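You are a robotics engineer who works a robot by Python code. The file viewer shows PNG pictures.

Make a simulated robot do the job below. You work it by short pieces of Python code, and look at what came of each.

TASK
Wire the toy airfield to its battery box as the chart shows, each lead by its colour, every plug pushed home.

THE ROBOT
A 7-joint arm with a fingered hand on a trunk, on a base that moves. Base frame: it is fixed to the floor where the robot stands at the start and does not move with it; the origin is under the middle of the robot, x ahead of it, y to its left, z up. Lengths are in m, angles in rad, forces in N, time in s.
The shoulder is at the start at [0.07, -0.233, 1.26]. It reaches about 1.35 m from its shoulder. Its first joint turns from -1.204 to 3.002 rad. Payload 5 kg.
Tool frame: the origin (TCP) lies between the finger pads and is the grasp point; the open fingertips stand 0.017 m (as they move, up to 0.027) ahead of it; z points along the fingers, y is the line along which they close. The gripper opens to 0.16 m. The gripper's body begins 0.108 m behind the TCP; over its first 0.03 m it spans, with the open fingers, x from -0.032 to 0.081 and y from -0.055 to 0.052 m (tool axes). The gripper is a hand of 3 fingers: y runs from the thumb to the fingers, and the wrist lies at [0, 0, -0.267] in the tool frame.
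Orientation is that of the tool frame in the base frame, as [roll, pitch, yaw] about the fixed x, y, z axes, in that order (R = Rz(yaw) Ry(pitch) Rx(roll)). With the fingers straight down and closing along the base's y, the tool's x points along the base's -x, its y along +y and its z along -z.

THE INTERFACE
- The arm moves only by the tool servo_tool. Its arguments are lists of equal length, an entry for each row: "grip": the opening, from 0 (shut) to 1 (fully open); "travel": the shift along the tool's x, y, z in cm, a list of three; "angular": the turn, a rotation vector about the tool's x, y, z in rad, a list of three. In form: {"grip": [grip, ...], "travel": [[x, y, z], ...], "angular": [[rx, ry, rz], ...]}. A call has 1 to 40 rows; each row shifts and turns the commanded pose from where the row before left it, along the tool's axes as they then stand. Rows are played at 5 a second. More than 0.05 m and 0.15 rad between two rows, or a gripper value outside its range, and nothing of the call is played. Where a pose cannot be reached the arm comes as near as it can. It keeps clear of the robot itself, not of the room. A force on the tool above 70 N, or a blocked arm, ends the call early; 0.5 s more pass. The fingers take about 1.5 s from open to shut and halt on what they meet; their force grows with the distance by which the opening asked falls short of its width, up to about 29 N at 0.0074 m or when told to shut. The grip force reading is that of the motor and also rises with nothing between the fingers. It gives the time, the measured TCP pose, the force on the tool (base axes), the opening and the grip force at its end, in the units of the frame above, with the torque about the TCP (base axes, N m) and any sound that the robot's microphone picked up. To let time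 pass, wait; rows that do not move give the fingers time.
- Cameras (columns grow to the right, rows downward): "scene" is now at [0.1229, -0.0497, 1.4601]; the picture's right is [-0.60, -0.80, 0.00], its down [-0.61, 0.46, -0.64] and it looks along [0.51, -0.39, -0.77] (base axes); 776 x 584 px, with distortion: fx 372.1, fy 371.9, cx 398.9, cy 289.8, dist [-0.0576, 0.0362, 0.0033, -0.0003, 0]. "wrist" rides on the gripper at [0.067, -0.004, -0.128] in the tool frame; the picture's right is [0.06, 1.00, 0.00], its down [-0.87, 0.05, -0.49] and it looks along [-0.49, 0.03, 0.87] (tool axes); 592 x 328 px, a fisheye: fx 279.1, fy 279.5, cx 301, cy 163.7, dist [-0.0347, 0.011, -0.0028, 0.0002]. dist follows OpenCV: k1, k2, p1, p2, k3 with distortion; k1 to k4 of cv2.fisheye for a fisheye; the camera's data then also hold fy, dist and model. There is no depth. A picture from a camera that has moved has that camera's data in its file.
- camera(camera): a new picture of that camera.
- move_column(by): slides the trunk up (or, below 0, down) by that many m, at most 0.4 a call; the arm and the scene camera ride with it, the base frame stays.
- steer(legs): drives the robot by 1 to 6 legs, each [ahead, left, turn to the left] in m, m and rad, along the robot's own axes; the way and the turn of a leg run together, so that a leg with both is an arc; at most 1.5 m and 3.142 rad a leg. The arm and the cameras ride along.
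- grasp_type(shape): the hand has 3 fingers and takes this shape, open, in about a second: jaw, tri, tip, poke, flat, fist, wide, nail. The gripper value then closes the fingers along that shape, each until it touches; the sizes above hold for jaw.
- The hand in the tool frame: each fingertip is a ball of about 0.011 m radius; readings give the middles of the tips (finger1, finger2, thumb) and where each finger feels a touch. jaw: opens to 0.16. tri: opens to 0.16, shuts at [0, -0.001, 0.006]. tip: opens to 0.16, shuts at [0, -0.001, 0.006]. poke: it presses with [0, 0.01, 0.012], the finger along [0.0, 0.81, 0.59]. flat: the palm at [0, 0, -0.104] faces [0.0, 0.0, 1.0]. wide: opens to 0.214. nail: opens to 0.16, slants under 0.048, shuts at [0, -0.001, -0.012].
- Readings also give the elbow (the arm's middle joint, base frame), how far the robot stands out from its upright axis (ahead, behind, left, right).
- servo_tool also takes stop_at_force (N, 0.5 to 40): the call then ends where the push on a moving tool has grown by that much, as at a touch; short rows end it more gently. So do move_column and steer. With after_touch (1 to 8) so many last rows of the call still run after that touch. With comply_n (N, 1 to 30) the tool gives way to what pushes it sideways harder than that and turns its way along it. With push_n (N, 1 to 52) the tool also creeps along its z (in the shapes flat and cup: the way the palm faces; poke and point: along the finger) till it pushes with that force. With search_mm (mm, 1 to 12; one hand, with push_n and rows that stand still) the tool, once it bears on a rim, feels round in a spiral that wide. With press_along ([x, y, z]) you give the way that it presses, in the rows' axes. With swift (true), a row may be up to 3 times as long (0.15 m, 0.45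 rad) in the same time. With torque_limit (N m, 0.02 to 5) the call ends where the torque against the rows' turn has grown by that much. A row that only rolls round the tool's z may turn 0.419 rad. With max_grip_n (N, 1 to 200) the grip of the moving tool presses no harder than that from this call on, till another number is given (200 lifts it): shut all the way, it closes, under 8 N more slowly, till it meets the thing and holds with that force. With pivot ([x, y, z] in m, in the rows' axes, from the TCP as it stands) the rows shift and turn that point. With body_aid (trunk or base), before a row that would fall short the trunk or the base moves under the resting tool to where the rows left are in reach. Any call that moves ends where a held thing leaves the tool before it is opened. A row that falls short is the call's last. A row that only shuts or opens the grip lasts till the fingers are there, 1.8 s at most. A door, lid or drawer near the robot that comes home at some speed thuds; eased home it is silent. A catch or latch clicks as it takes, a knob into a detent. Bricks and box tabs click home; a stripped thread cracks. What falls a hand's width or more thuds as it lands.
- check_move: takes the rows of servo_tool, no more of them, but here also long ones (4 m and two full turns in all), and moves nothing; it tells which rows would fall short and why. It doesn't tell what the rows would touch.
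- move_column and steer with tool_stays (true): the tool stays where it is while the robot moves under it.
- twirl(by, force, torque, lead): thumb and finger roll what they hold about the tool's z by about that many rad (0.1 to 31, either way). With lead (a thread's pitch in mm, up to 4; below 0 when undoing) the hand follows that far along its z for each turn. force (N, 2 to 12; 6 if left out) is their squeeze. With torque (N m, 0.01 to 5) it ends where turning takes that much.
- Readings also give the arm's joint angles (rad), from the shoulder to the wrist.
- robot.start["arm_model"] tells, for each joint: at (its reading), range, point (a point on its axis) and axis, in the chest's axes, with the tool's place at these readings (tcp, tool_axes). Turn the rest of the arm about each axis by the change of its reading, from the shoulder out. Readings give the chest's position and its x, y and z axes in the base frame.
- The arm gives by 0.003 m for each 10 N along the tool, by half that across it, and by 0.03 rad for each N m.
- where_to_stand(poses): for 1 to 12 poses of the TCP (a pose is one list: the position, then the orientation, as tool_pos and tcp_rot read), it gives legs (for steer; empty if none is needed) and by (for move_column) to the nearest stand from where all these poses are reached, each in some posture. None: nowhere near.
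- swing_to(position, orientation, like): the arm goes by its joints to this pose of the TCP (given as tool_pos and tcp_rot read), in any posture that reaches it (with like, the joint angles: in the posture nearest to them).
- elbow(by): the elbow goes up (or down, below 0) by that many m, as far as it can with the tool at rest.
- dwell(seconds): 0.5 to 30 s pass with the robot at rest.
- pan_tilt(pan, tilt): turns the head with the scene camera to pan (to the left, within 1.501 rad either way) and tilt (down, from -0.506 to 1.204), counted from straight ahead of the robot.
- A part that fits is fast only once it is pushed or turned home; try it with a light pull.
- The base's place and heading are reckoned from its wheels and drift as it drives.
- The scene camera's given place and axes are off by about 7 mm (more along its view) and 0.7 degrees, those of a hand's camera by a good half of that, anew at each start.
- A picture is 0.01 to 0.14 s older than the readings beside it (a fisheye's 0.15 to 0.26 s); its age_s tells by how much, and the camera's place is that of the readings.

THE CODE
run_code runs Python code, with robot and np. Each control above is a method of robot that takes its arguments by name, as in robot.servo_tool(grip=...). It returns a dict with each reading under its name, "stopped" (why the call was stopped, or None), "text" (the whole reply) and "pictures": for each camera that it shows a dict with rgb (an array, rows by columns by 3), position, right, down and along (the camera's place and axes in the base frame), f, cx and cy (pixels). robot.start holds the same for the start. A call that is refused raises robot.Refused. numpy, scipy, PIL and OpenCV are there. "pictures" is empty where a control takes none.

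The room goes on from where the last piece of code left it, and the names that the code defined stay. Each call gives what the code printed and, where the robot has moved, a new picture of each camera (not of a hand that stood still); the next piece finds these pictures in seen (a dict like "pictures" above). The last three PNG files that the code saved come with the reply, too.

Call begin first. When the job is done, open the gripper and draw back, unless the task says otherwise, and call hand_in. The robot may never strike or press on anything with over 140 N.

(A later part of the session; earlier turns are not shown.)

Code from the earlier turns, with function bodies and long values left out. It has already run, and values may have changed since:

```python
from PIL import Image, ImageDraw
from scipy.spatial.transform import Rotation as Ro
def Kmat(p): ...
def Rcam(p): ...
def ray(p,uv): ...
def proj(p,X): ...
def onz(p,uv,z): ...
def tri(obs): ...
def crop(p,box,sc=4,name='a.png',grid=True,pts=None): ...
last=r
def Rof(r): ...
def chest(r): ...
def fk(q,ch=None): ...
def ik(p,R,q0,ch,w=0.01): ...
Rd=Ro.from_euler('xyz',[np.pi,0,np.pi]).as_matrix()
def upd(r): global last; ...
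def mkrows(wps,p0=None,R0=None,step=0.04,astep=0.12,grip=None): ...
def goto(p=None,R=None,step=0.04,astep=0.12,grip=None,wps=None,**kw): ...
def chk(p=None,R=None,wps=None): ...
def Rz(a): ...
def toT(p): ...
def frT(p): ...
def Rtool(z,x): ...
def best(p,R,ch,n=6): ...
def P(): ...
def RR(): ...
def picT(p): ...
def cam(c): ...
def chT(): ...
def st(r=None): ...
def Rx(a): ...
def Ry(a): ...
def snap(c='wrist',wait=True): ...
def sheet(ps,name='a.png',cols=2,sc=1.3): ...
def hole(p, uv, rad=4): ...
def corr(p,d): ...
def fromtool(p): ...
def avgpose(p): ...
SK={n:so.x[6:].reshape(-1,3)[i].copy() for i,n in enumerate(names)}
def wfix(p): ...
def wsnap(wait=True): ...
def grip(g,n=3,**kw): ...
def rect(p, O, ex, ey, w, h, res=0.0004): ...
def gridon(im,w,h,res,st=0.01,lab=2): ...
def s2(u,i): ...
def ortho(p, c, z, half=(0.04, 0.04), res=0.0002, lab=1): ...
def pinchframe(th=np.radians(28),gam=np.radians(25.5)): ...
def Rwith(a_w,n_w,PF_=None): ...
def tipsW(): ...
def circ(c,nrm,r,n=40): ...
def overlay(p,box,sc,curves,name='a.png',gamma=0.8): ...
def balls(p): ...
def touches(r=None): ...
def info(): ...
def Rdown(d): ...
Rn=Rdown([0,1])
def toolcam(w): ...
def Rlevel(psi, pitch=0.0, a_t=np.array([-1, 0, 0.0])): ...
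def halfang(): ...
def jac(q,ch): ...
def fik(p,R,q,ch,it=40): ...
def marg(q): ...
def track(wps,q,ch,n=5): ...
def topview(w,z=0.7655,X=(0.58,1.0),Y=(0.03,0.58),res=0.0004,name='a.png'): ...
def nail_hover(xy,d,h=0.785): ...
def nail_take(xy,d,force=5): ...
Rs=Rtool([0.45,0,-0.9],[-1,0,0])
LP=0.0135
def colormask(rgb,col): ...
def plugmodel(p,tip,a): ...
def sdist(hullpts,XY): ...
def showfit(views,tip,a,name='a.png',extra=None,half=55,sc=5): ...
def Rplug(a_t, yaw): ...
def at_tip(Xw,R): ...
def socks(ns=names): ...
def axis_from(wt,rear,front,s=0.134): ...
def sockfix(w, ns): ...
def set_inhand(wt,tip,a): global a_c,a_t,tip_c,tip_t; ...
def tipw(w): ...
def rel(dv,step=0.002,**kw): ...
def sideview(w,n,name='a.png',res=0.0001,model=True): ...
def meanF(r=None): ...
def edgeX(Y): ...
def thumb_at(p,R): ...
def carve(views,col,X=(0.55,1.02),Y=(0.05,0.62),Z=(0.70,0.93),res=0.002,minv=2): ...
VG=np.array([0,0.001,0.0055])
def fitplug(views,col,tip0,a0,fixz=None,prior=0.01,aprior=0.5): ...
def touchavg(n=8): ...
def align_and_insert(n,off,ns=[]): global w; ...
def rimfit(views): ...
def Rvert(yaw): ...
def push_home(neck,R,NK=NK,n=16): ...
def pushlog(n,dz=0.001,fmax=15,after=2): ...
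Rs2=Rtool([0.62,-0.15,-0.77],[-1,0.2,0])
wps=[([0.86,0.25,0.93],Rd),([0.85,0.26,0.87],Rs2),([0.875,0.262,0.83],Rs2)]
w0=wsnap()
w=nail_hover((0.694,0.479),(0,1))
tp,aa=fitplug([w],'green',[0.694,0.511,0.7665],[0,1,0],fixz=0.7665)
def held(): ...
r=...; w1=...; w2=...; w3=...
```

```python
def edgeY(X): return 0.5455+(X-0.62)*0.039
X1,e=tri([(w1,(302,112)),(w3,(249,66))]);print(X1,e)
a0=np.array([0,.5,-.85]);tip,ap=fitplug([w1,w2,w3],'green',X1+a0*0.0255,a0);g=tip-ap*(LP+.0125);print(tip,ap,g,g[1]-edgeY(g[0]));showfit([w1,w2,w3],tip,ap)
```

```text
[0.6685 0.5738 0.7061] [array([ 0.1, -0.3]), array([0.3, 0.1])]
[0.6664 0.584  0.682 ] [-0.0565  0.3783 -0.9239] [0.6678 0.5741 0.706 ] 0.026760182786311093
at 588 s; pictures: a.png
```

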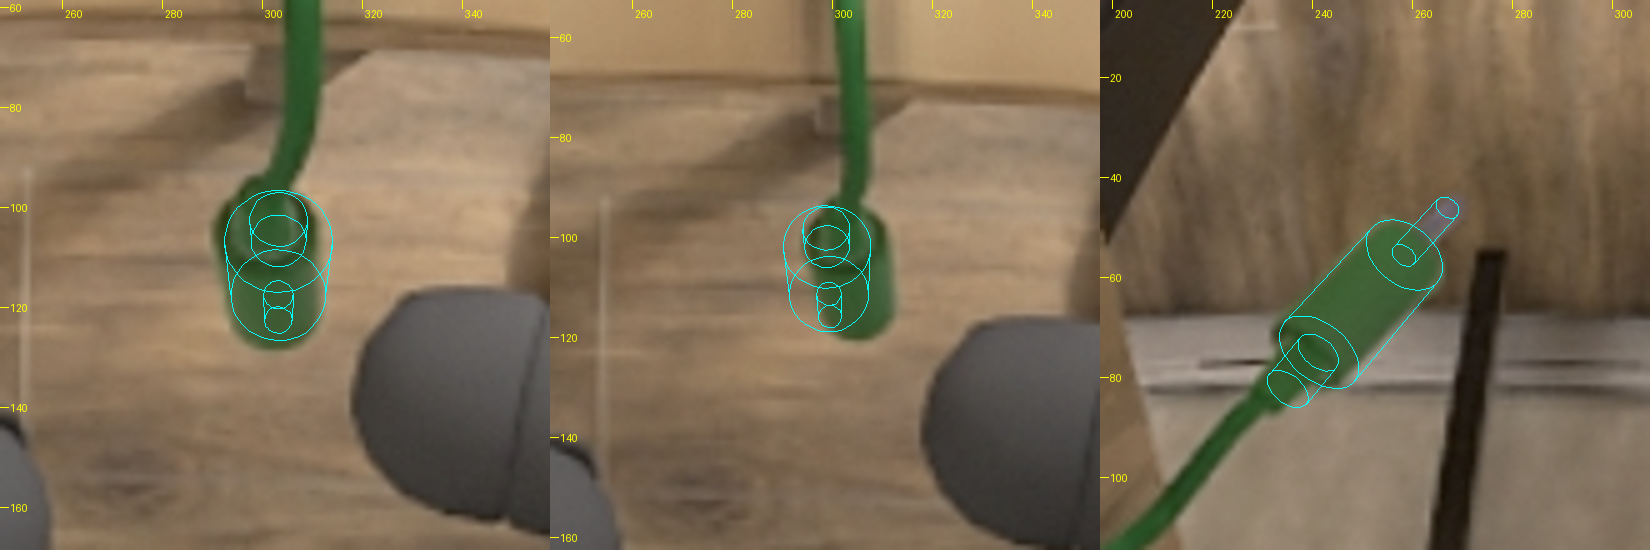

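```python
Rg=Rx(-0.07)@Rn
goto([0.66,0.60,0.84],Rs,step=0.02);goto([0.668,0.585,0.83],Rg);grip(0.22)
goto(g-Rg@VG-Rg[:,2]*0.065,Rg,step=0.02);w4=wsnap()
tip,ap=fitplug([w3,w4],'green',tip,ap);g=tip-ap*(LP+.0135);print(tip,ap,g,g[1]-edgeY(g[0]))
r=goto(g-Rg@VG+[0,0.0007,0],Rg,step=0.004,stop_at_force=3);info()
w5=wsnap();tip,ap=fitplug([w3,w5],'green',tip,ap);print(RR().T@(tip-ap*(LP+.0135)-P()),RR().T@ap)
showfit([w4,w5],tip,ap,extra=balls(w5),half=70)
```

```text
[0.6645 0.5838 0.685 ] [-0.0409  0.3795 -0.9243] [0.6656 0.5736 0.71  ] 0.026324746648949016
t 600.4 p [0.6674 0.5761 0.7168] F [0.3 0.3 0.3] op 0.0354 gf 0.0 tips [[0.0146, 0.0277, 0.0062], [-0.015, 0.0281, 0.0054], [0.0004, -0.0303, 0.005]] touch None h [-0.0484 -0.0497 -0.0481] {}
[ 0.0019 -0.0006  0.0106] [-0.4243 -0.045   0.9044]
at 601 s; pictures: scene, wrist, a.png
```

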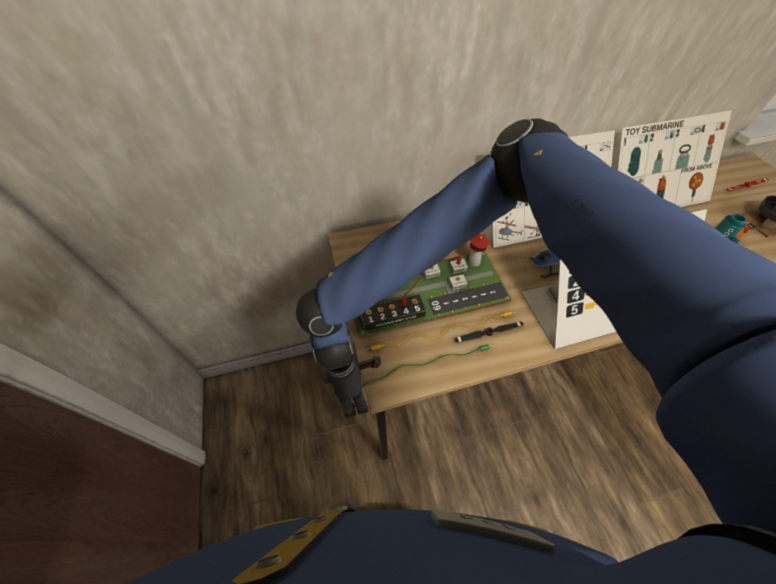

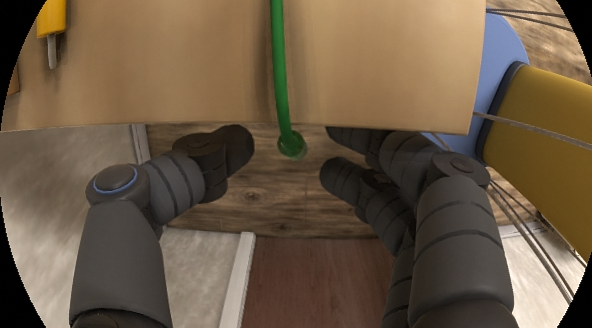

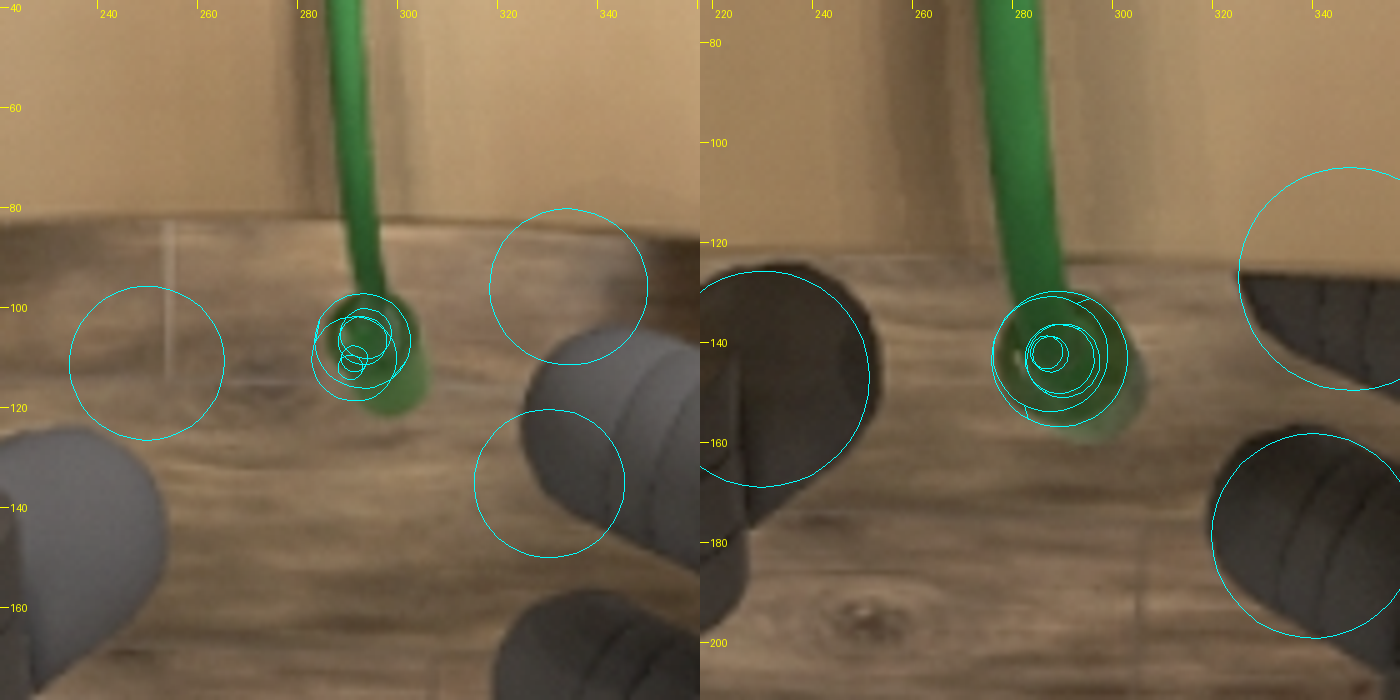

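```python
goto(P()+RR()@np.array([0.001,0.0005,0.0048]),step=0.002,stop_at_force=3);w5=wsnap()
grip(0.08,n=3,max_grip_n=5);grip(0.0,n=6,max_grip_n=5);info();wa=wsnap()
sheet([np.array(overlay(x,(250,100,340,190),7,[],gamma=0.7)) for x in (w5,wa)],sc=1)
```

```text
t 605.7 p [0.6665 0.5745 0.7121] F [-0.1  0.3 -0.4] op 0.0037 gf 4.9 tips [[0.0153, 0.0082, 0.0048], [-0.0145, 0.0135, 0.0067], [0.0002, -0.0138, 0.0039]] touch [[0.0071, 0.0048, 0.0003], [-0.0094, 0.0084, 0.0067], [-0.002, -0.004, 0.0033]] h [-0.0516 -0.0556 -0.0518] {}
at 606 s; pictures: scene, wrist, a.png
```

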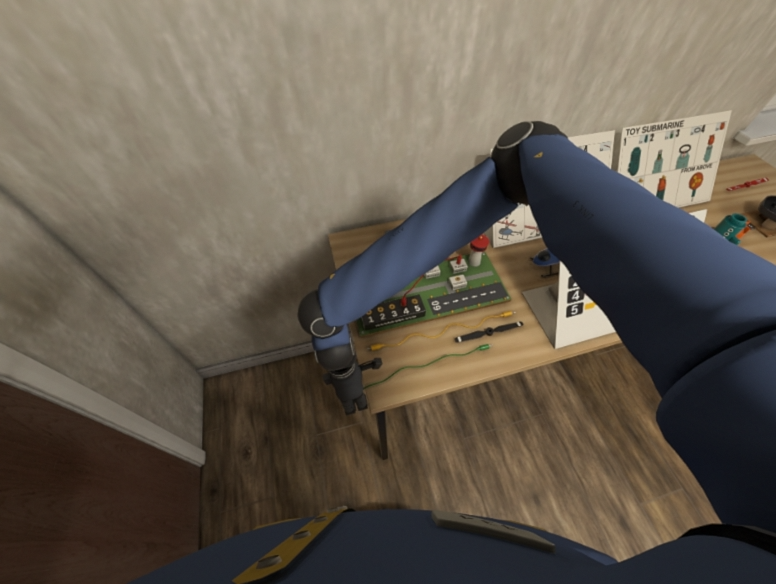

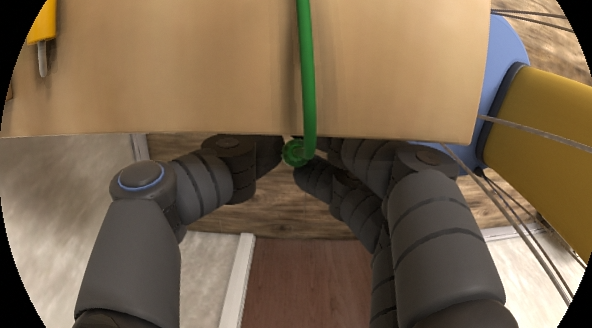

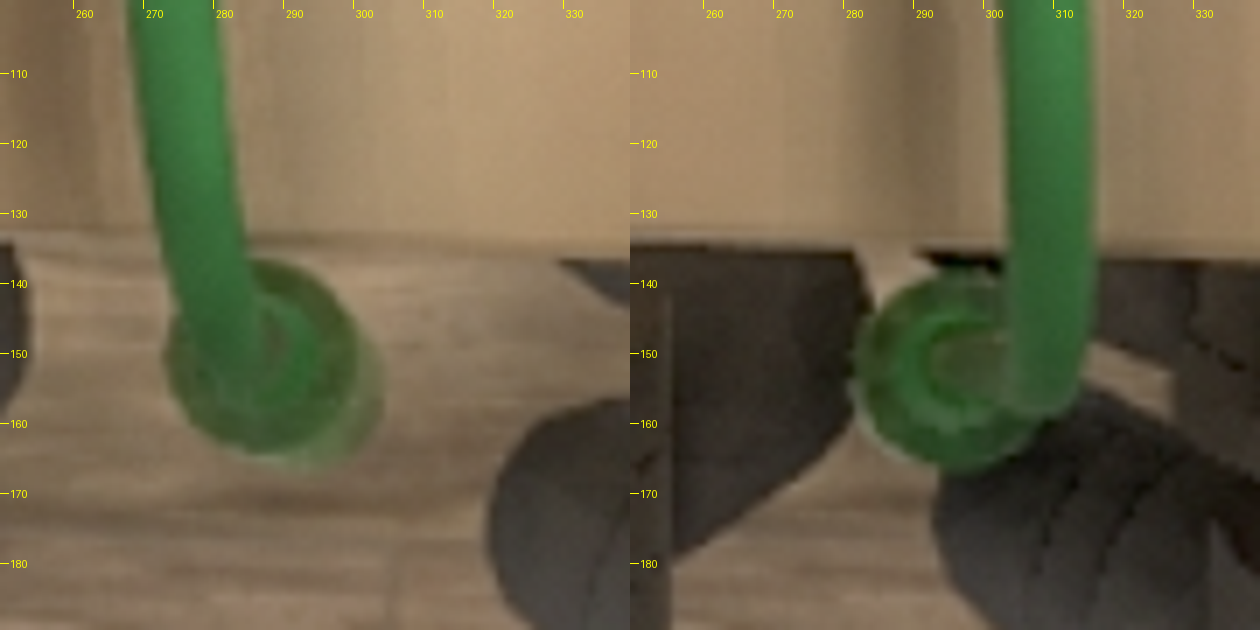

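```python
rel([0,0.004,0.02],step=0.005);goto([0.668,0.59,0.79],step=0.008);goto([0.67,0.665,0.83],Rn,step=0.01);info()
s1=cam('scene')
wt=toolcam(wsnap());a_t=ray(wt,(296,152));tip_t=wt['position']+a_t*0.168
Ri=Rplug(a_t,-1.4)
wps=[([0.76,0.62,0.88],Rn),([0.83,0.53,0.89],Rplug(a_t,-1.45)),(at_tip(SK['1']+[0,0,0.04],Ri),Ri)]
c=chk(wps=wps)
if 'would fall short' in c['text']: wps=wps[:1]
r=goto(wps=wps,step=0.012,astep=0.06);info();st()
upd(robot.dwell(seconds=2));w=wsnap();wt=toolcam(w);overlay(wt,(271,127,321,177),14,[],gamma=0.7);crop(s1,(330,290,580,430),4,'b.png');
```

```text
t 612.1 p [0.6699 0.6654 0.8288] F [0.5 0.7 0. ] op 0.0027 gf 3.8 tips [[0.0153, 0.0082, 0.0048], [-0.0145, 0.0135, 0.0067], [0.0, -0.0136, 0.005]] touch [[0.0069, 0.0051, 0.0006], [-0.0088, 0.0074, 0.0076], [-0.002, -0.0046, 0.0051]] h [0.064  0.0621 0.0638] {}
every row is in reach
fingertips at the last pose, as now bent (base frame): [[0.966, 0.091, 0.876], [0.968, 0.117, 0.86], [0.991, 0.099, 0.87]]
t 617.8 p [0.8479 0.4969 0.8726] F [-0.   0.5 -0.3] op 0.0038 gf 5.3 tips [[0.0153, 0.0082, 0.0048], [-0.0148, 0.0129, 0.0066], [0.0006, -0.0138, 0.0036]] touch [[0.0069, 0.0063, -0.0014], [-0.009, 0.0073, 0.0069], [-0.002, -0.0036, 0.0048]] h [0.1153 0.0996 0.11  ] {}
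t 617.8 p [0.8479 0.4969 0.8726] z [ 0.101 -0.456 -0.884] x [ 0.148 -0.872  0.466] F [-0.   0.5 -0.3] open 0.0038 gf 5.3 q [1.637, -0.204, -2.274, 1.581, -1.325, -0.073, -0.211] elb [0.75 0.35 1.47]
at 621 s; pictures: scene, wrist, a.png, b.png
```

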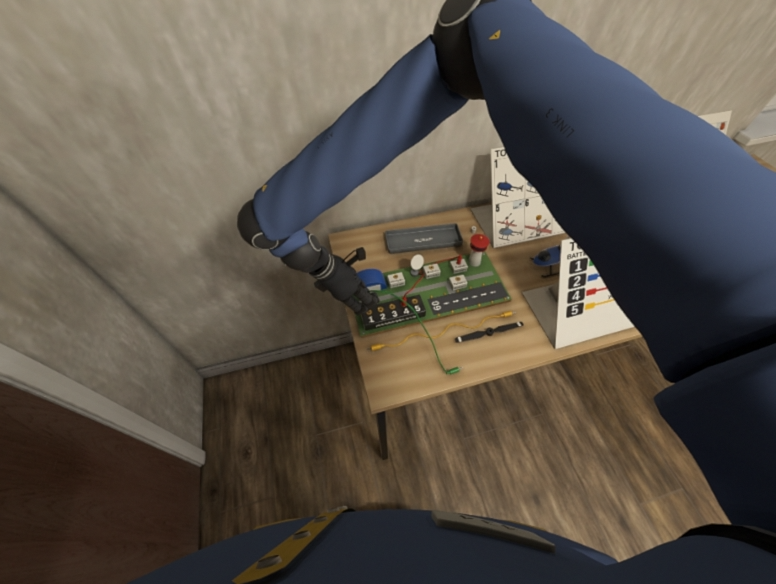

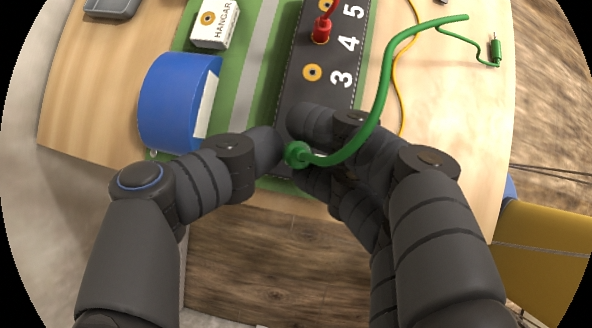

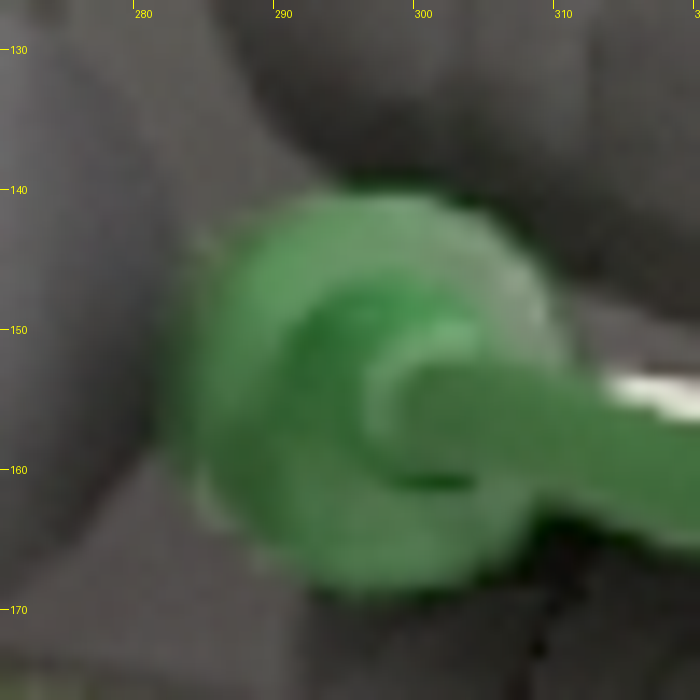

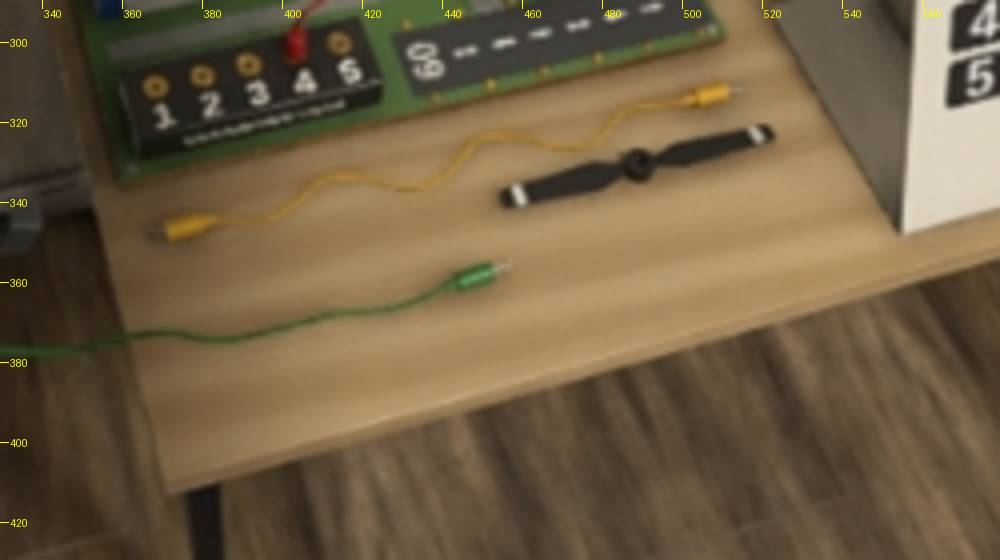

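```python
T_,F_,S_=touchavg(6);print(T_,F_)
for s_ in (0.126,0.129):
  for front in [(293,153.5),(289.5,152.5)]:
    tp,aa=axis_from(wt,(297.9,154.5),front,s_)
    nail=F_[1]+[-0.0064,-0.0013,0.0114];nt=F_[2]+[-0.0075,-0.002,0.0135]
    print(s_,front,tp,aa,'free pin',(tp-nail)@aa,(tp-nt)@aa,'touch dist',[round(np.linalg.norm(np.cross(t-tp,aa)),4) for t in T_],'a',((T_-tp)@aa+LP).round(4))
```

```text
[[ 0.0069  0.0063 -0.0006]
 [-0.009   0.0069  0.0081]
 [-0.0019 -0.0039  0.005 ]] [[ 0.0153  0.0086  0.0048]
 [-0.0147  0.0131  0.0073]
 [ 0.0006 -0.0139  0.0043]]
0.126 (293, 153.5) [-0.0123  0.0001  0.0245] [-0.4601 -0.0799  0.8843] free pin 0.001975030637743032 0.007063807142193922 touch dist [np.float64(0.0066), np.float64(0.0073), np.float64(0.0057)] a [-0.0179 -0.003  -0.0082]
0.126 (289.5, 152.5) [-0.0115 -0.0029  0.0245] [-0.4397 -0.1594  0.8839] free pin 0.003212641321007617 0.005807399575252971 touch dist [np.float64(0.0068), np.float64(0.0088), np.float64(0.0044)] a [-0.0182 -0.0036 -0.0078]
0.129 (293, 153.5) [-0.0137  0.0001  0.0271] [-0.4597 -0.0821  0.8843] free pin 0.004984786178488448 0.010006760369588587 touch dist [np.float64(0.0064), np.float64(0.007), np.float64(0.006)] a [-0.0209 -0.006  -0.0111]
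0.129 (289.5, 152.5) [-0.0129 -0.003   0.0271] [-0.4389 -0.1632  0.8836] free pin 0.0062175947611562065 0.008693780894370276 touch dist [np.float64(0.0065), np.float64(0.0084), np.float64(0.0049)] a [-0.0211 -0.0066 -0.0107]
at 628 s; pictures: scene, wrist
```

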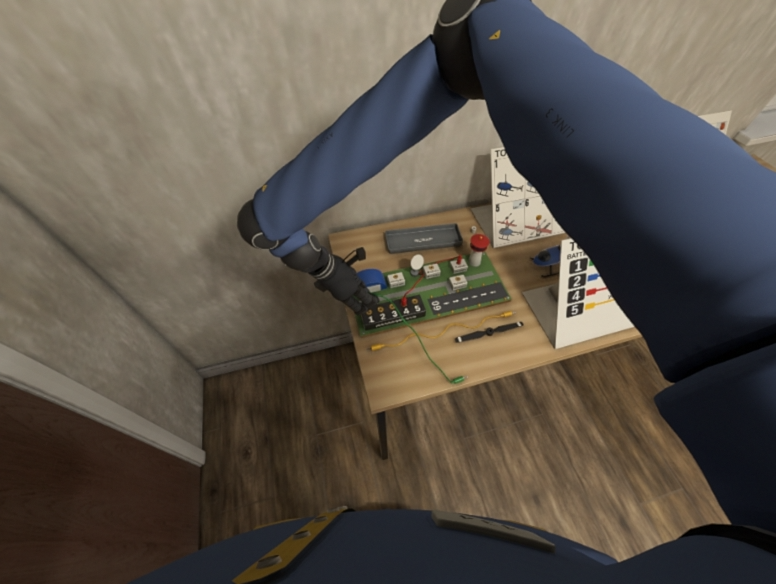

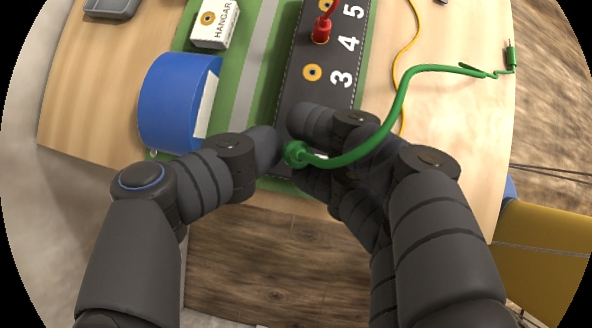

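```python
tp,aa=axis_from(wt,(297.9,154.5),(291.5,153),0.128);set_inhand(wt,tp,aa)
Ri=Rplug(a_t,-1.4);print(chk(at_tip(SK['1']+[0,0,0.0],Ri),Ri) is None)
goto(at_tip(SK['1']+[0,0,0.012],Ri),Ri,step=0.008,astep=0.04);w=wsnap();info();wt=toolcam(w)
off=sockfix(w,['3','2','HANGAR'])
a=overlay(wt,(271,127,321,177),14,[],gamma=0.7);b=overlay(w,(271,127,321,177),14,plugmodel(w,tipw(w),Rcam(w)@a_c),gamma=0.7);sheet([np.array(a),np.array(b)],sc=1)
```

```text
every row is in reach
fingertips at the last pose, as now bent (base frame): [[0.966, 0.092, 0.835], [0.968, 0.119, 0.82], [0.991, 0.098, 0.825]]
False
t 631.7 p [0.8482 0.4997 0.8431] F [ 0.5 -0.6  0.6] op 0.0023 gf 3.9 tips [[0.0156, 0.0098, 0.006], [-0.0147, 0.0131, 0.0073], [0.0005, -0.0141, 0.005]] touch [None, [-0.0089, 0.0068, 0.008], [-0.0019, -0.004, 0.0048]] h [0.0858 0.0715 0.0773] {}
offsets [[0.0003, -0.0004, 0.0], [0.0006, -0.0006, 0.0]]
at 632 s; pictures: scene, wrist, a.png
```

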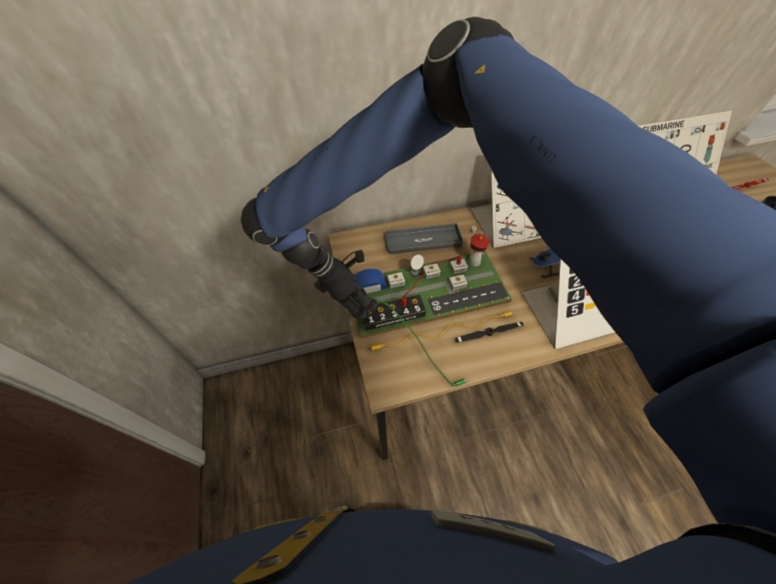

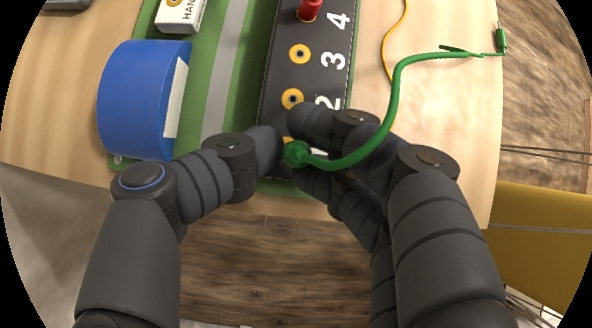

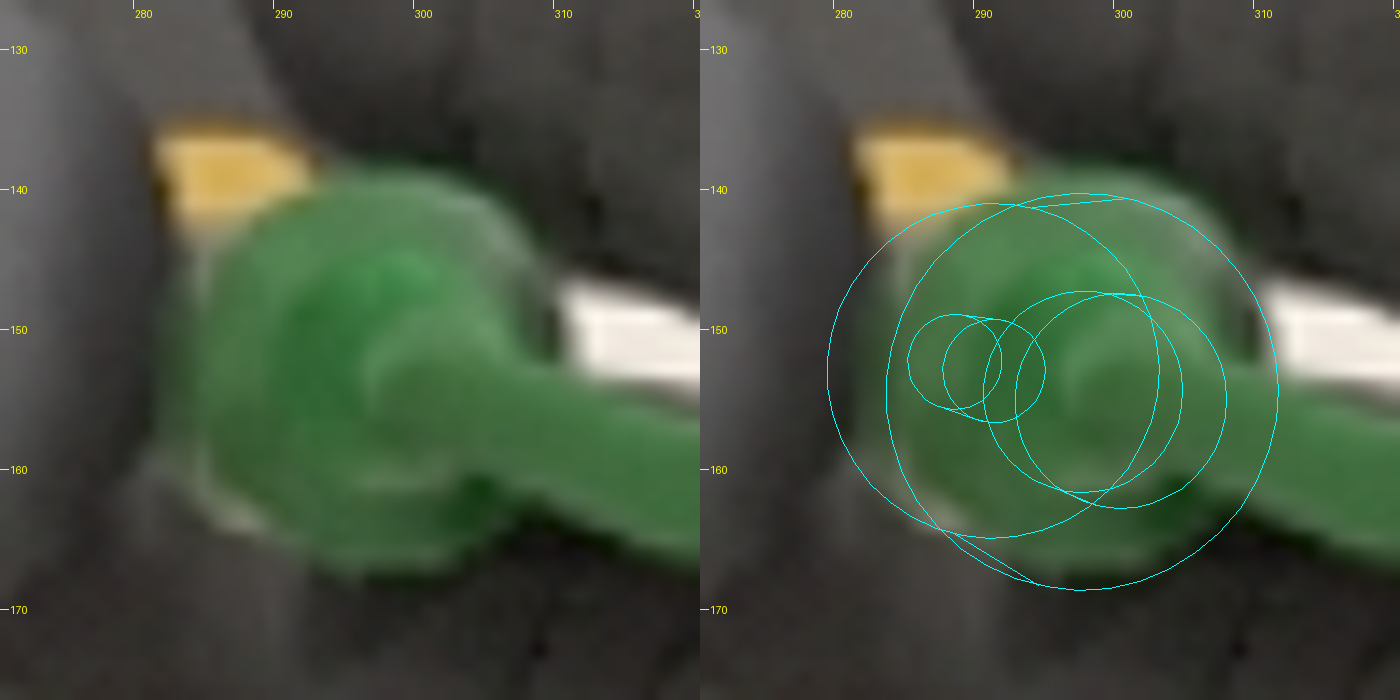

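```python
tp,aa=axis_from(wt,(297.7,153),(291.5,152.5),0.128);set_inhand(wt,tp,aa)
align_and_insert('1',off,['3','2']);wt=toolcam(w)
overlay(w,(266,122,326,182),12,plugmodel(w,tipw(w),Rcam(w)@a_c)+socks(['1']),gamma=0.7);
```

```text
offsets [[0.0, -0.0012, 0.0], [0.0012, -0.002, 0.0]]
err [ 0.0004  0.0007 -0.0076]
err [-0.0013 -0.0001 -0.0057]
STOPPED: stopped in row 11: the force on the tool changed by as much as was asked; the commanded pose now lies on the row's line, as far along as the tool got
t 639.1 p [0.8498 0.4969 0.8267] F [ 0.3 -0.2  0.6] op 0.0017 gf 5.2 tips [[0.0145, 0.007, 0.0053], [-0.0148, 0.0121, 0.0063], [-0.0003, -0.0139, 0.0046]] touch [[0.0073, 0.0054, -0.0013], [-0.011, 0.0071, 0.0086], [-0.0008, -0.0043, 0.0056]] h [0.0693 0.0559 0.0609] {}
tip-socket [ 0.0015  0.0012 -0.003 ]
at 640 s; pictures: scene, wrist, a.png
```

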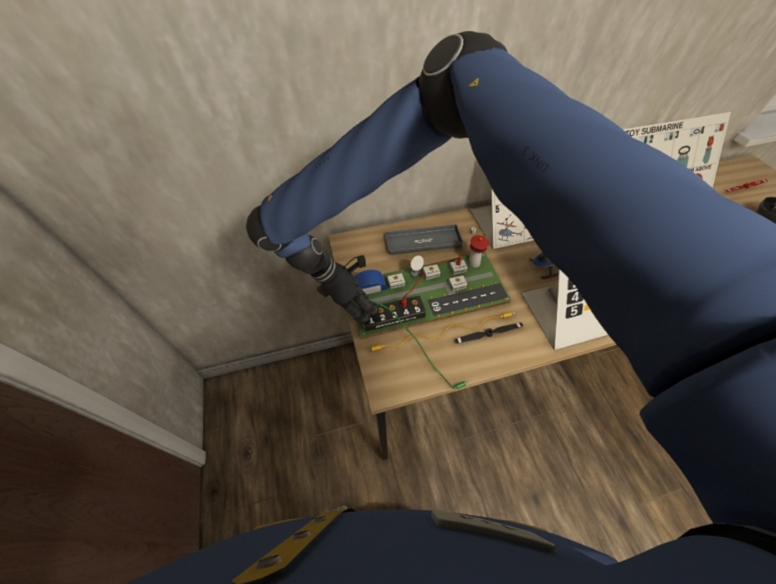

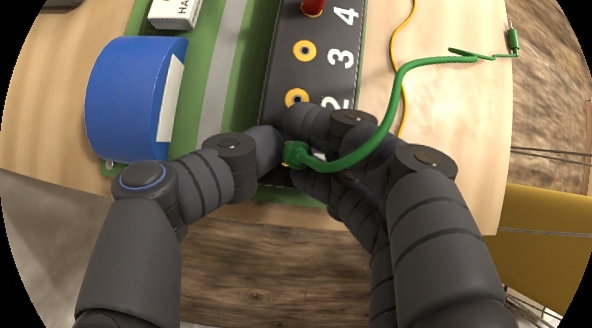

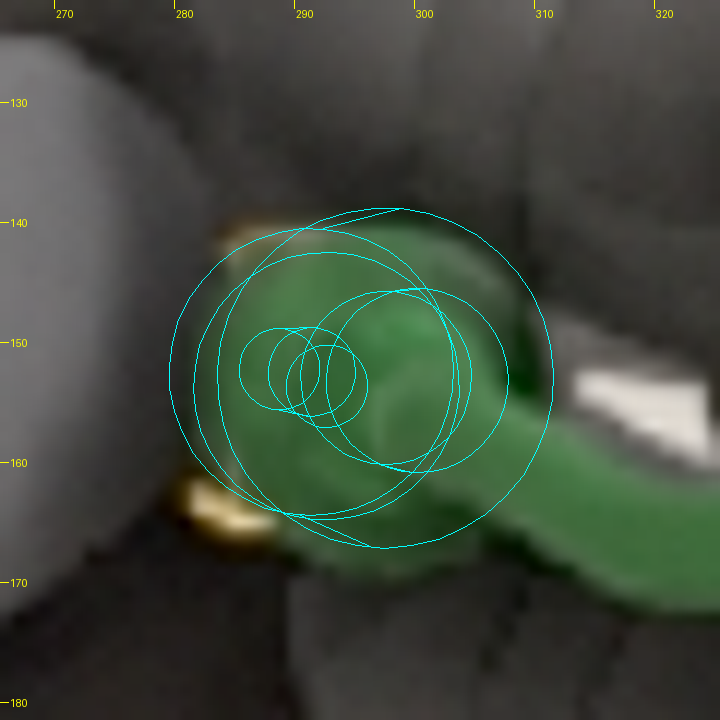

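```python
gp=np.array([-0.0025,0.002,0.005])
R0=RR();Rv_=Rvert(-1.4);rv=Ro.from_matrix(Rv_@R0.T).as_rotvec();print(np.degrees(rv))
G=P()+R0@gp;print(G-SK['1'])
for k in (0.22,0.44,0.66):
    R=Ro.from_rotvec(rv*k).as_matrix()@R0
    G[2]=(P()+RR()@gp)[2]
    goto(G-R@gp,R,step=0.002,astep=0.025);upd(robot.dwell(seconds=0.5));print('turned',meanF(),last.get('touch'))
    rel([0,0,-0.003],step=0.001,stop_at_force=2);info()
w=wsnap();print(P()+RR()@gp-SK['1']);overlay(w,(256,112,336,192),9,socks(['1']),gamma=0.7);
```

```text
[27.3096 -2.4475  1.6096]
[ 0.0019 -0.0001  0.0205]
turned [ 0.  -0.3 -0.5] [[0.0072, 0.0062, -0.0009], [-0.0091, 0.0072, 0.0078], [-0.0011, -0.0042, 0.006]]
STOPPED: stopped in row 3: the force on the tool changed by as much as was asked; the commanded pose now lies on the row's line, as far along as the tool got
t 642.7 p [0.8501 0.4951 0.8265] F [1.  0.4 0.8] op 0.0015 gf 4.0 tips [[0.0145, 0.007, 0.0053], [-0.0149, 0.012, 0.0073], [-0.0003, -0.0139, 0.0046]] touch [[0.0065, 0.0065, -0.0006], [-0.0122, 0.0072, 0.0103], [-0.0016, -0.004, 0.0062]] h [0.0673 0.0554 0.0609] {}
turned [ 0.2 -0.1 -0.4] [[0.0073, 0.0064, -0.0009], [-0.0092, 0.0064, 0.0081], [-0.0007, -0.0035, 0.0065]]
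STOPPED: stopped in row 3: the force on the tool changed by as much as was asked; the commanded pose now lies on the row's line, as far along as the tool got
t 645.6 p [0.8486 0.4964 0.8257] F [0.7 0.2 0.4] op 0.0017 gf 3.9 tips [[0.0145, 0.007, 0.0053], [-0.0149, 0.012, 0.0073], [-0.0004, -0.0133, 0.0043]] touch [[0.0072, 0.0067, -0.0009], [-0.0093, 0.0067, 0.0078], [-0.0012, -0.0033, 0.0063]] h [0.0648 0.0558 0.0605] {}
turned [ 0.2 -0.1 -0.2] [[0.0058, 0.0076, -0.002], [-0.0077, 0.0072, 0.0083], [-0.0024, -0.0029, 0.0055]]
STOPPED: stopped in row 3: the force on the tool changed by as much as was asked; the commanded pose now lies on the row's line, as far along as the tool got
t 648.8 p [0.8495 0.4951 0.824 ] F [0.2 0.5 0.3] op 0.0031 gf 4.9 tips [[0.0149, 0.0058, 0.0042], [-0.0149, 0.012, 0.0073], [0.0001, -0.0119, 0.0041]] touch [[0.0061, 0.0086, -0.0023], [-0.0081, 0.0076, 0.0066], [-0.0021, -0.0035, 0.0058]] h [0.0624 0.0549 0.0596] {}
[ 0.0016 -0.0004  0.0176]
at 649 s; pictures: scene, wrist, a.png
```

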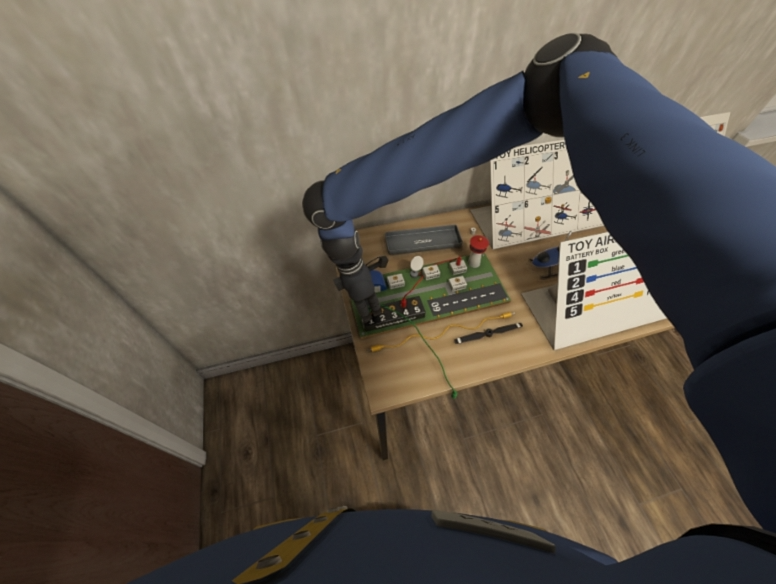

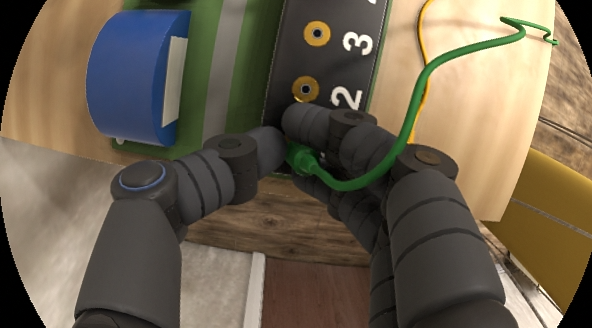

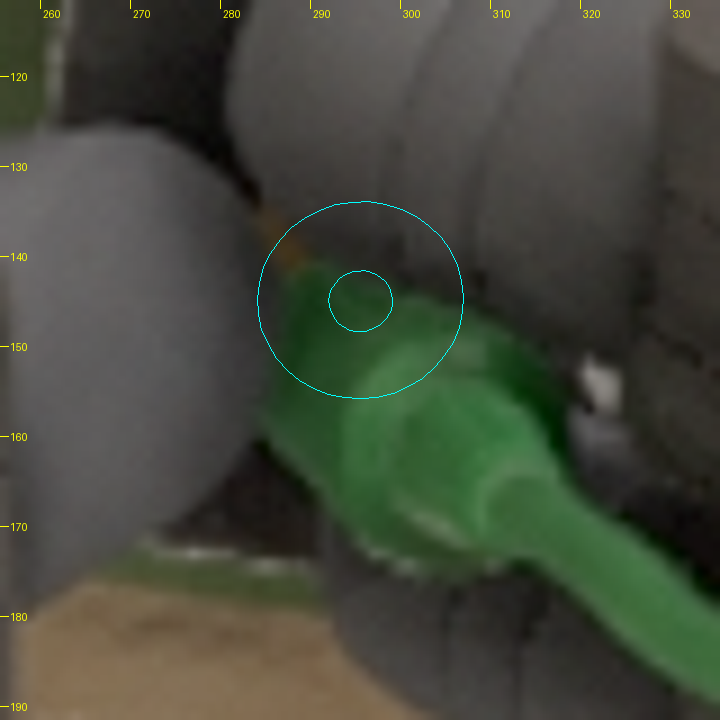

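```python
import inspect
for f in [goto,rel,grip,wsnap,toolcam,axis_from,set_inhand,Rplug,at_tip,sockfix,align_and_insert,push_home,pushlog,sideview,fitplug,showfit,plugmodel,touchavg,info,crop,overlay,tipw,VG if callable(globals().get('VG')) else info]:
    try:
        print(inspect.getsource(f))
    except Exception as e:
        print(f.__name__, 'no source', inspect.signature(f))
```

```text
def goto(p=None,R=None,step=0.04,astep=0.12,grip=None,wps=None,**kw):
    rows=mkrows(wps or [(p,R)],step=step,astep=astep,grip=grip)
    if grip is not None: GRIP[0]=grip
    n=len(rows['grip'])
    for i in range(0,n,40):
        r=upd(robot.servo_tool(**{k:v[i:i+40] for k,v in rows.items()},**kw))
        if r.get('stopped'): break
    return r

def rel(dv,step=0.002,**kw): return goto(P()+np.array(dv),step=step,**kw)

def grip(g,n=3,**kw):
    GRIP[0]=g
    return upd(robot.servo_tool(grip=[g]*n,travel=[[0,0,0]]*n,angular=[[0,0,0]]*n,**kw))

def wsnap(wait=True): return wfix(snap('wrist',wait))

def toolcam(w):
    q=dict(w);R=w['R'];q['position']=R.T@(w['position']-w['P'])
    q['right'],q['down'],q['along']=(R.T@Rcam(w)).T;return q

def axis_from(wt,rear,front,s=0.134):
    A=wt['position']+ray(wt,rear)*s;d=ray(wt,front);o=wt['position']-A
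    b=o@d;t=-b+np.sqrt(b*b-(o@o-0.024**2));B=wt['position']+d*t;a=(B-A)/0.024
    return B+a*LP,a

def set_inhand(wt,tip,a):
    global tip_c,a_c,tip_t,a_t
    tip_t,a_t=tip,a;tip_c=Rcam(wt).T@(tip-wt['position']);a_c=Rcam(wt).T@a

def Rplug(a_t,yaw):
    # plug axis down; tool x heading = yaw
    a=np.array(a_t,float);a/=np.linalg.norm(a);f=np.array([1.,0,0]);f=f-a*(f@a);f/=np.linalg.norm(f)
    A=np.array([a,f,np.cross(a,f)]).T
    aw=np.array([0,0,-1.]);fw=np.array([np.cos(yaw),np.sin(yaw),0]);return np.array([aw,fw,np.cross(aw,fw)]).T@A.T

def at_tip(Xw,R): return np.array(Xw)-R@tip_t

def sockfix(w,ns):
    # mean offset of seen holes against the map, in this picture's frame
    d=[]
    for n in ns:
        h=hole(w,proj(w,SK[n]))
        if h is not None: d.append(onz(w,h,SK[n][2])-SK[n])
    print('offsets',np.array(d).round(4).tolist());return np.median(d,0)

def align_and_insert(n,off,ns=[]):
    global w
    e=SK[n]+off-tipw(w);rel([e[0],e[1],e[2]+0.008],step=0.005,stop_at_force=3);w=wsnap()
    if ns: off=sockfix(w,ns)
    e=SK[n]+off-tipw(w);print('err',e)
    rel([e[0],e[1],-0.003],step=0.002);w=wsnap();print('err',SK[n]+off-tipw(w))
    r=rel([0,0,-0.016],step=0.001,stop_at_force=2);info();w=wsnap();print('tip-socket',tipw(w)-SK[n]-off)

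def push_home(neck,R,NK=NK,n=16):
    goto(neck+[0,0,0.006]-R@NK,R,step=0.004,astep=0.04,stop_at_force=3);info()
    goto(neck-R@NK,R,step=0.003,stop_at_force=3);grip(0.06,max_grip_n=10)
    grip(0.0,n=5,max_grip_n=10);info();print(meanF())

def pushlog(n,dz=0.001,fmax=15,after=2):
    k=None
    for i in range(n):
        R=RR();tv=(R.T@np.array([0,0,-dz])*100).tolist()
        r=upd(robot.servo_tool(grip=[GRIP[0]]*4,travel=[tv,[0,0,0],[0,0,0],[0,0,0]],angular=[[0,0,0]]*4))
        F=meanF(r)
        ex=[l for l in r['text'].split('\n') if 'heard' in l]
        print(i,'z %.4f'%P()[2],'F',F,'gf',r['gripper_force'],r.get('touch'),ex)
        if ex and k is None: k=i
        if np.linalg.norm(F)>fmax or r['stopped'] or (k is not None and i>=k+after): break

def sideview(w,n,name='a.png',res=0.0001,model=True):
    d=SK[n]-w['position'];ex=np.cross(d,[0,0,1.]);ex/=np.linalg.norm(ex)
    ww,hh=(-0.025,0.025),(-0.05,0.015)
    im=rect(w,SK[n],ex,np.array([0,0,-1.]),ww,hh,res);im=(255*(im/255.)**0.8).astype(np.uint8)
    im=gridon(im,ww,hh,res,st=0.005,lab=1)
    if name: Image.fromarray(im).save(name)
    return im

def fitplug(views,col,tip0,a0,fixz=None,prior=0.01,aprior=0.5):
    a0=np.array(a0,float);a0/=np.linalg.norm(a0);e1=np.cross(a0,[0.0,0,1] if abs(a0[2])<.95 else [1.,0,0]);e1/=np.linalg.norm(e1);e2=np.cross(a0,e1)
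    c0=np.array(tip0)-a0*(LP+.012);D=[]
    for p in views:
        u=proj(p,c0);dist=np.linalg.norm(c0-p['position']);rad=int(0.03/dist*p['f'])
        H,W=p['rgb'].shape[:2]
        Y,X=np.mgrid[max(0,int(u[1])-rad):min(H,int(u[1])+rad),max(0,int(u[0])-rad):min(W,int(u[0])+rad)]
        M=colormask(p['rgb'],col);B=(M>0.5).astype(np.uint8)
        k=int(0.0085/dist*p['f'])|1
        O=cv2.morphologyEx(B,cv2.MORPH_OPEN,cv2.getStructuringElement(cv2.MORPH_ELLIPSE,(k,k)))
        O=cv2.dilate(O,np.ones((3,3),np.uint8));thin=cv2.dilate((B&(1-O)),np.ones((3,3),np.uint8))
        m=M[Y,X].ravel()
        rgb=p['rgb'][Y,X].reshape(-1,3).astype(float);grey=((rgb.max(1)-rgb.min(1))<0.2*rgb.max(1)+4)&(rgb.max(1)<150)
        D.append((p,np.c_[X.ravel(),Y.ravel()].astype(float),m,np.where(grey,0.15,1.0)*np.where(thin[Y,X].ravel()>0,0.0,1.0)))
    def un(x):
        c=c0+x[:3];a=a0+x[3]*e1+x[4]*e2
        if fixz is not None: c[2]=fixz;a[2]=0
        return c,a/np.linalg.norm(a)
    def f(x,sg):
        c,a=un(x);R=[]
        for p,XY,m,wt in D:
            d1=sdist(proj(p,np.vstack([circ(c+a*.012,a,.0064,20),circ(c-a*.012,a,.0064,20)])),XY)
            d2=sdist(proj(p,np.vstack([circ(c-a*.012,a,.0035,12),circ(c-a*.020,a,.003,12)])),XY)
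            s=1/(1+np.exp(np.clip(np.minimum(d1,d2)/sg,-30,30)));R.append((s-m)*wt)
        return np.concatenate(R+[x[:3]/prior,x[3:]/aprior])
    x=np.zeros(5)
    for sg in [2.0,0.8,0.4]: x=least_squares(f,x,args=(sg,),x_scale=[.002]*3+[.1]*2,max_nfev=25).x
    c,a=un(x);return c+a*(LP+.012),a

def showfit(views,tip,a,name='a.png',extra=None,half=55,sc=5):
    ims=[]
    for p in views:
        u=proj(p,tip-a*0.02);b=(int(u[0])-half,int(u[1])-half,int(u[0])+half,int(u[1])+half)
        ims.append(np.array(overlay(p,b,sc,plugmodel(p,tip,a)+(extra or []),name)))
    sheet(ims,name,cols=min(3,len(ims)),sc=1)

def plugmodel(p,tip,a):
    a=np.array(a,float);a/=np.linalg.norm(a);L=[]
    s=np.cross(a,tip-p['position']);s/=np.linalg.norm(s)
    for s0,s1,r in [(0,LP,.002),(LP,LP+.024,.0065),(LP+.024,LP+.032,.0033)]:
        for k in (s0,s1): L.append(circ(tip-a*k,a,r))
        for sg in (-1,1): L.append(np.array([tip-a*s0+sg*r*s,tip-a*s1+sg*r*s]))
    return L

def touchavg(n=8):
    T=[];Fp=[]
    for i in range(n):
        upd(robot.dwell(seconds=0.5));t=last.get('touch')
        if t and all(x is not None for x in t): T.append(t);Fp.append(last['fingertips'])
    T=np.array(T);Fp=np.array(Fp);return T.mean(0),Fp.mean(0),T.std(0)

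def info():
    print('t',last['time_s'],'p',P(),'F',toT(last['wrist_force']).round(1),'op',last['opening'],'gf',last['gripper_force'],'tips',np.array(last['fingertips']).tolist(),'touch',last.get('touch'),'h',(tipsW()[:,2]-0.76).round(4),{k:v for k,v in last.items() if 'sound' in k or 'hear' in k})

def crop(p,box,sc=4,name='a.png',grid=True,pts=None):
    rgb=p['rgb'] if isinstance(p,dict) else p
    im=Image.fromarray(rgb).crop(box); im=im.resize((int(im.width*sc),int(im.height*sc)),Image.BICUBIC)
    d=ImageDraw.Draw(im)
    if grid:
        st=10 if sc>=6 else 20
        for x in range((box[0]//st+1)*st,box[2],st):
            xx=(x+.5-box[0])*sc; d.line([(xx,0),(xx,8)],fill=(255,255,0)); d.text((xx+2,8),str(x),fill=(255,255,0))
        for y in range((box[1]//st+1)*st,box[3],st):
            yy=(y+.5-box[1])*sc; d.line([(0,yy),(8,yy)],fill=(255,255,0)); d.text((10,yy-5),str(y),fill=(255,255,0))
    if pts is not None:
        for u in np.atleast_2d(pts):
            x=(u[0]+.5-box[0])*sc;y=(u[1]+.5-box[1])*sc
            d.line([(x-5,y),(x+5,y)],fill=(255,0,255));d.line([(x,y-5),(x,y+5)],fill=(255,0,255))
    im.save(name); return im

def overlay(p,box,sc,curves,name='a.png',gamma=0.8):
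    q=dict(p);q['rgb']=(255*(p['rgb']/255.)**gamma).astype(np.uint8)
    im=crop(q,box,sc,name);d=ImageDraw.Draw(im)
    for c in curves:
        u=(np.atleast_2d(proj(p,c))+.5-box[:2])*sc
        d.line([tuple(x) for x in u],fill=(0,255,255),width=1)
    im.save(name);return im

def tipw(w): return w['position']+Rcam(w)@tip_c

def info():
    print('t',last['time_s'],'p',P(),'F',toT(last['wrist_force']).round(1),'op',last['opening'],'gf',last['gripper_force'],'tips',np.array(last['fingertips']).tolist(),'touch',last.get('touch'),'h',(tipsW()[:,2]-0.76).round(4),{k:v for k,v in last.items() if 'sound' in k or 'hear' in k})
at 649 s; pictures: none, as the robot has not moved
```

```python
w=wsnap();s=cam('scene');info()
print(RR().round(3), w['position'])
Image.fromarray(w['rgb']).resize((1184,656),Image.BICUBIC).save('b.png')
overlay(w,(250,100,370,220),8,[circ(SK[1],np.array([0,0,1.]),0.002),circ(SK[2],np.array([0,0,1.]),0.002),circ(SK[1],np.array([0,0,1.]),0.0065)],'a.png')
Image.fromarray(s['rgb']).save('c.png')
print(tipw(w)-SK[1],tip_t,a_t)
```

```text
t 649.8 p [0.8495 0.4951 0.824 ] F [ 0.  -0.5  0.7] op 0.0031 gf 5.4 tips [[0.0149, 0.0058, 0.0042], [-0.0149, 0.012, 0.0073], [0.0001, -0.0119, 0.0041]] touch [[0.0054, 0.0085, -0.0024], [-0.008, 0.0082, 0.0075], [-0.0027, -0.0032, 0.0059]] h [0.0624 0.0549 0.0596] {}
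[[ 0.161 -0.987 -0.008]
 [-0.974 -0.158 -0.161]
 [ 0.157  0.034 -0.987]] [0.8615 0.4516 0.952 ]
Traceback (most recent call last):
  File "code91", line 5, in <module>
    overlay(w,(250,100,370,220),8,[circ(SK[1],np.array([0,0,1.]),0.002),circ(SK[2],np.array([0,0,1.]),0.002),circ(SK[1],np.array([0,0,1.]),0.0065)],'a.png')
                                        ~~^^^
KeyError: 1
at 650 s; pictures: scene, wrist, b.png
```

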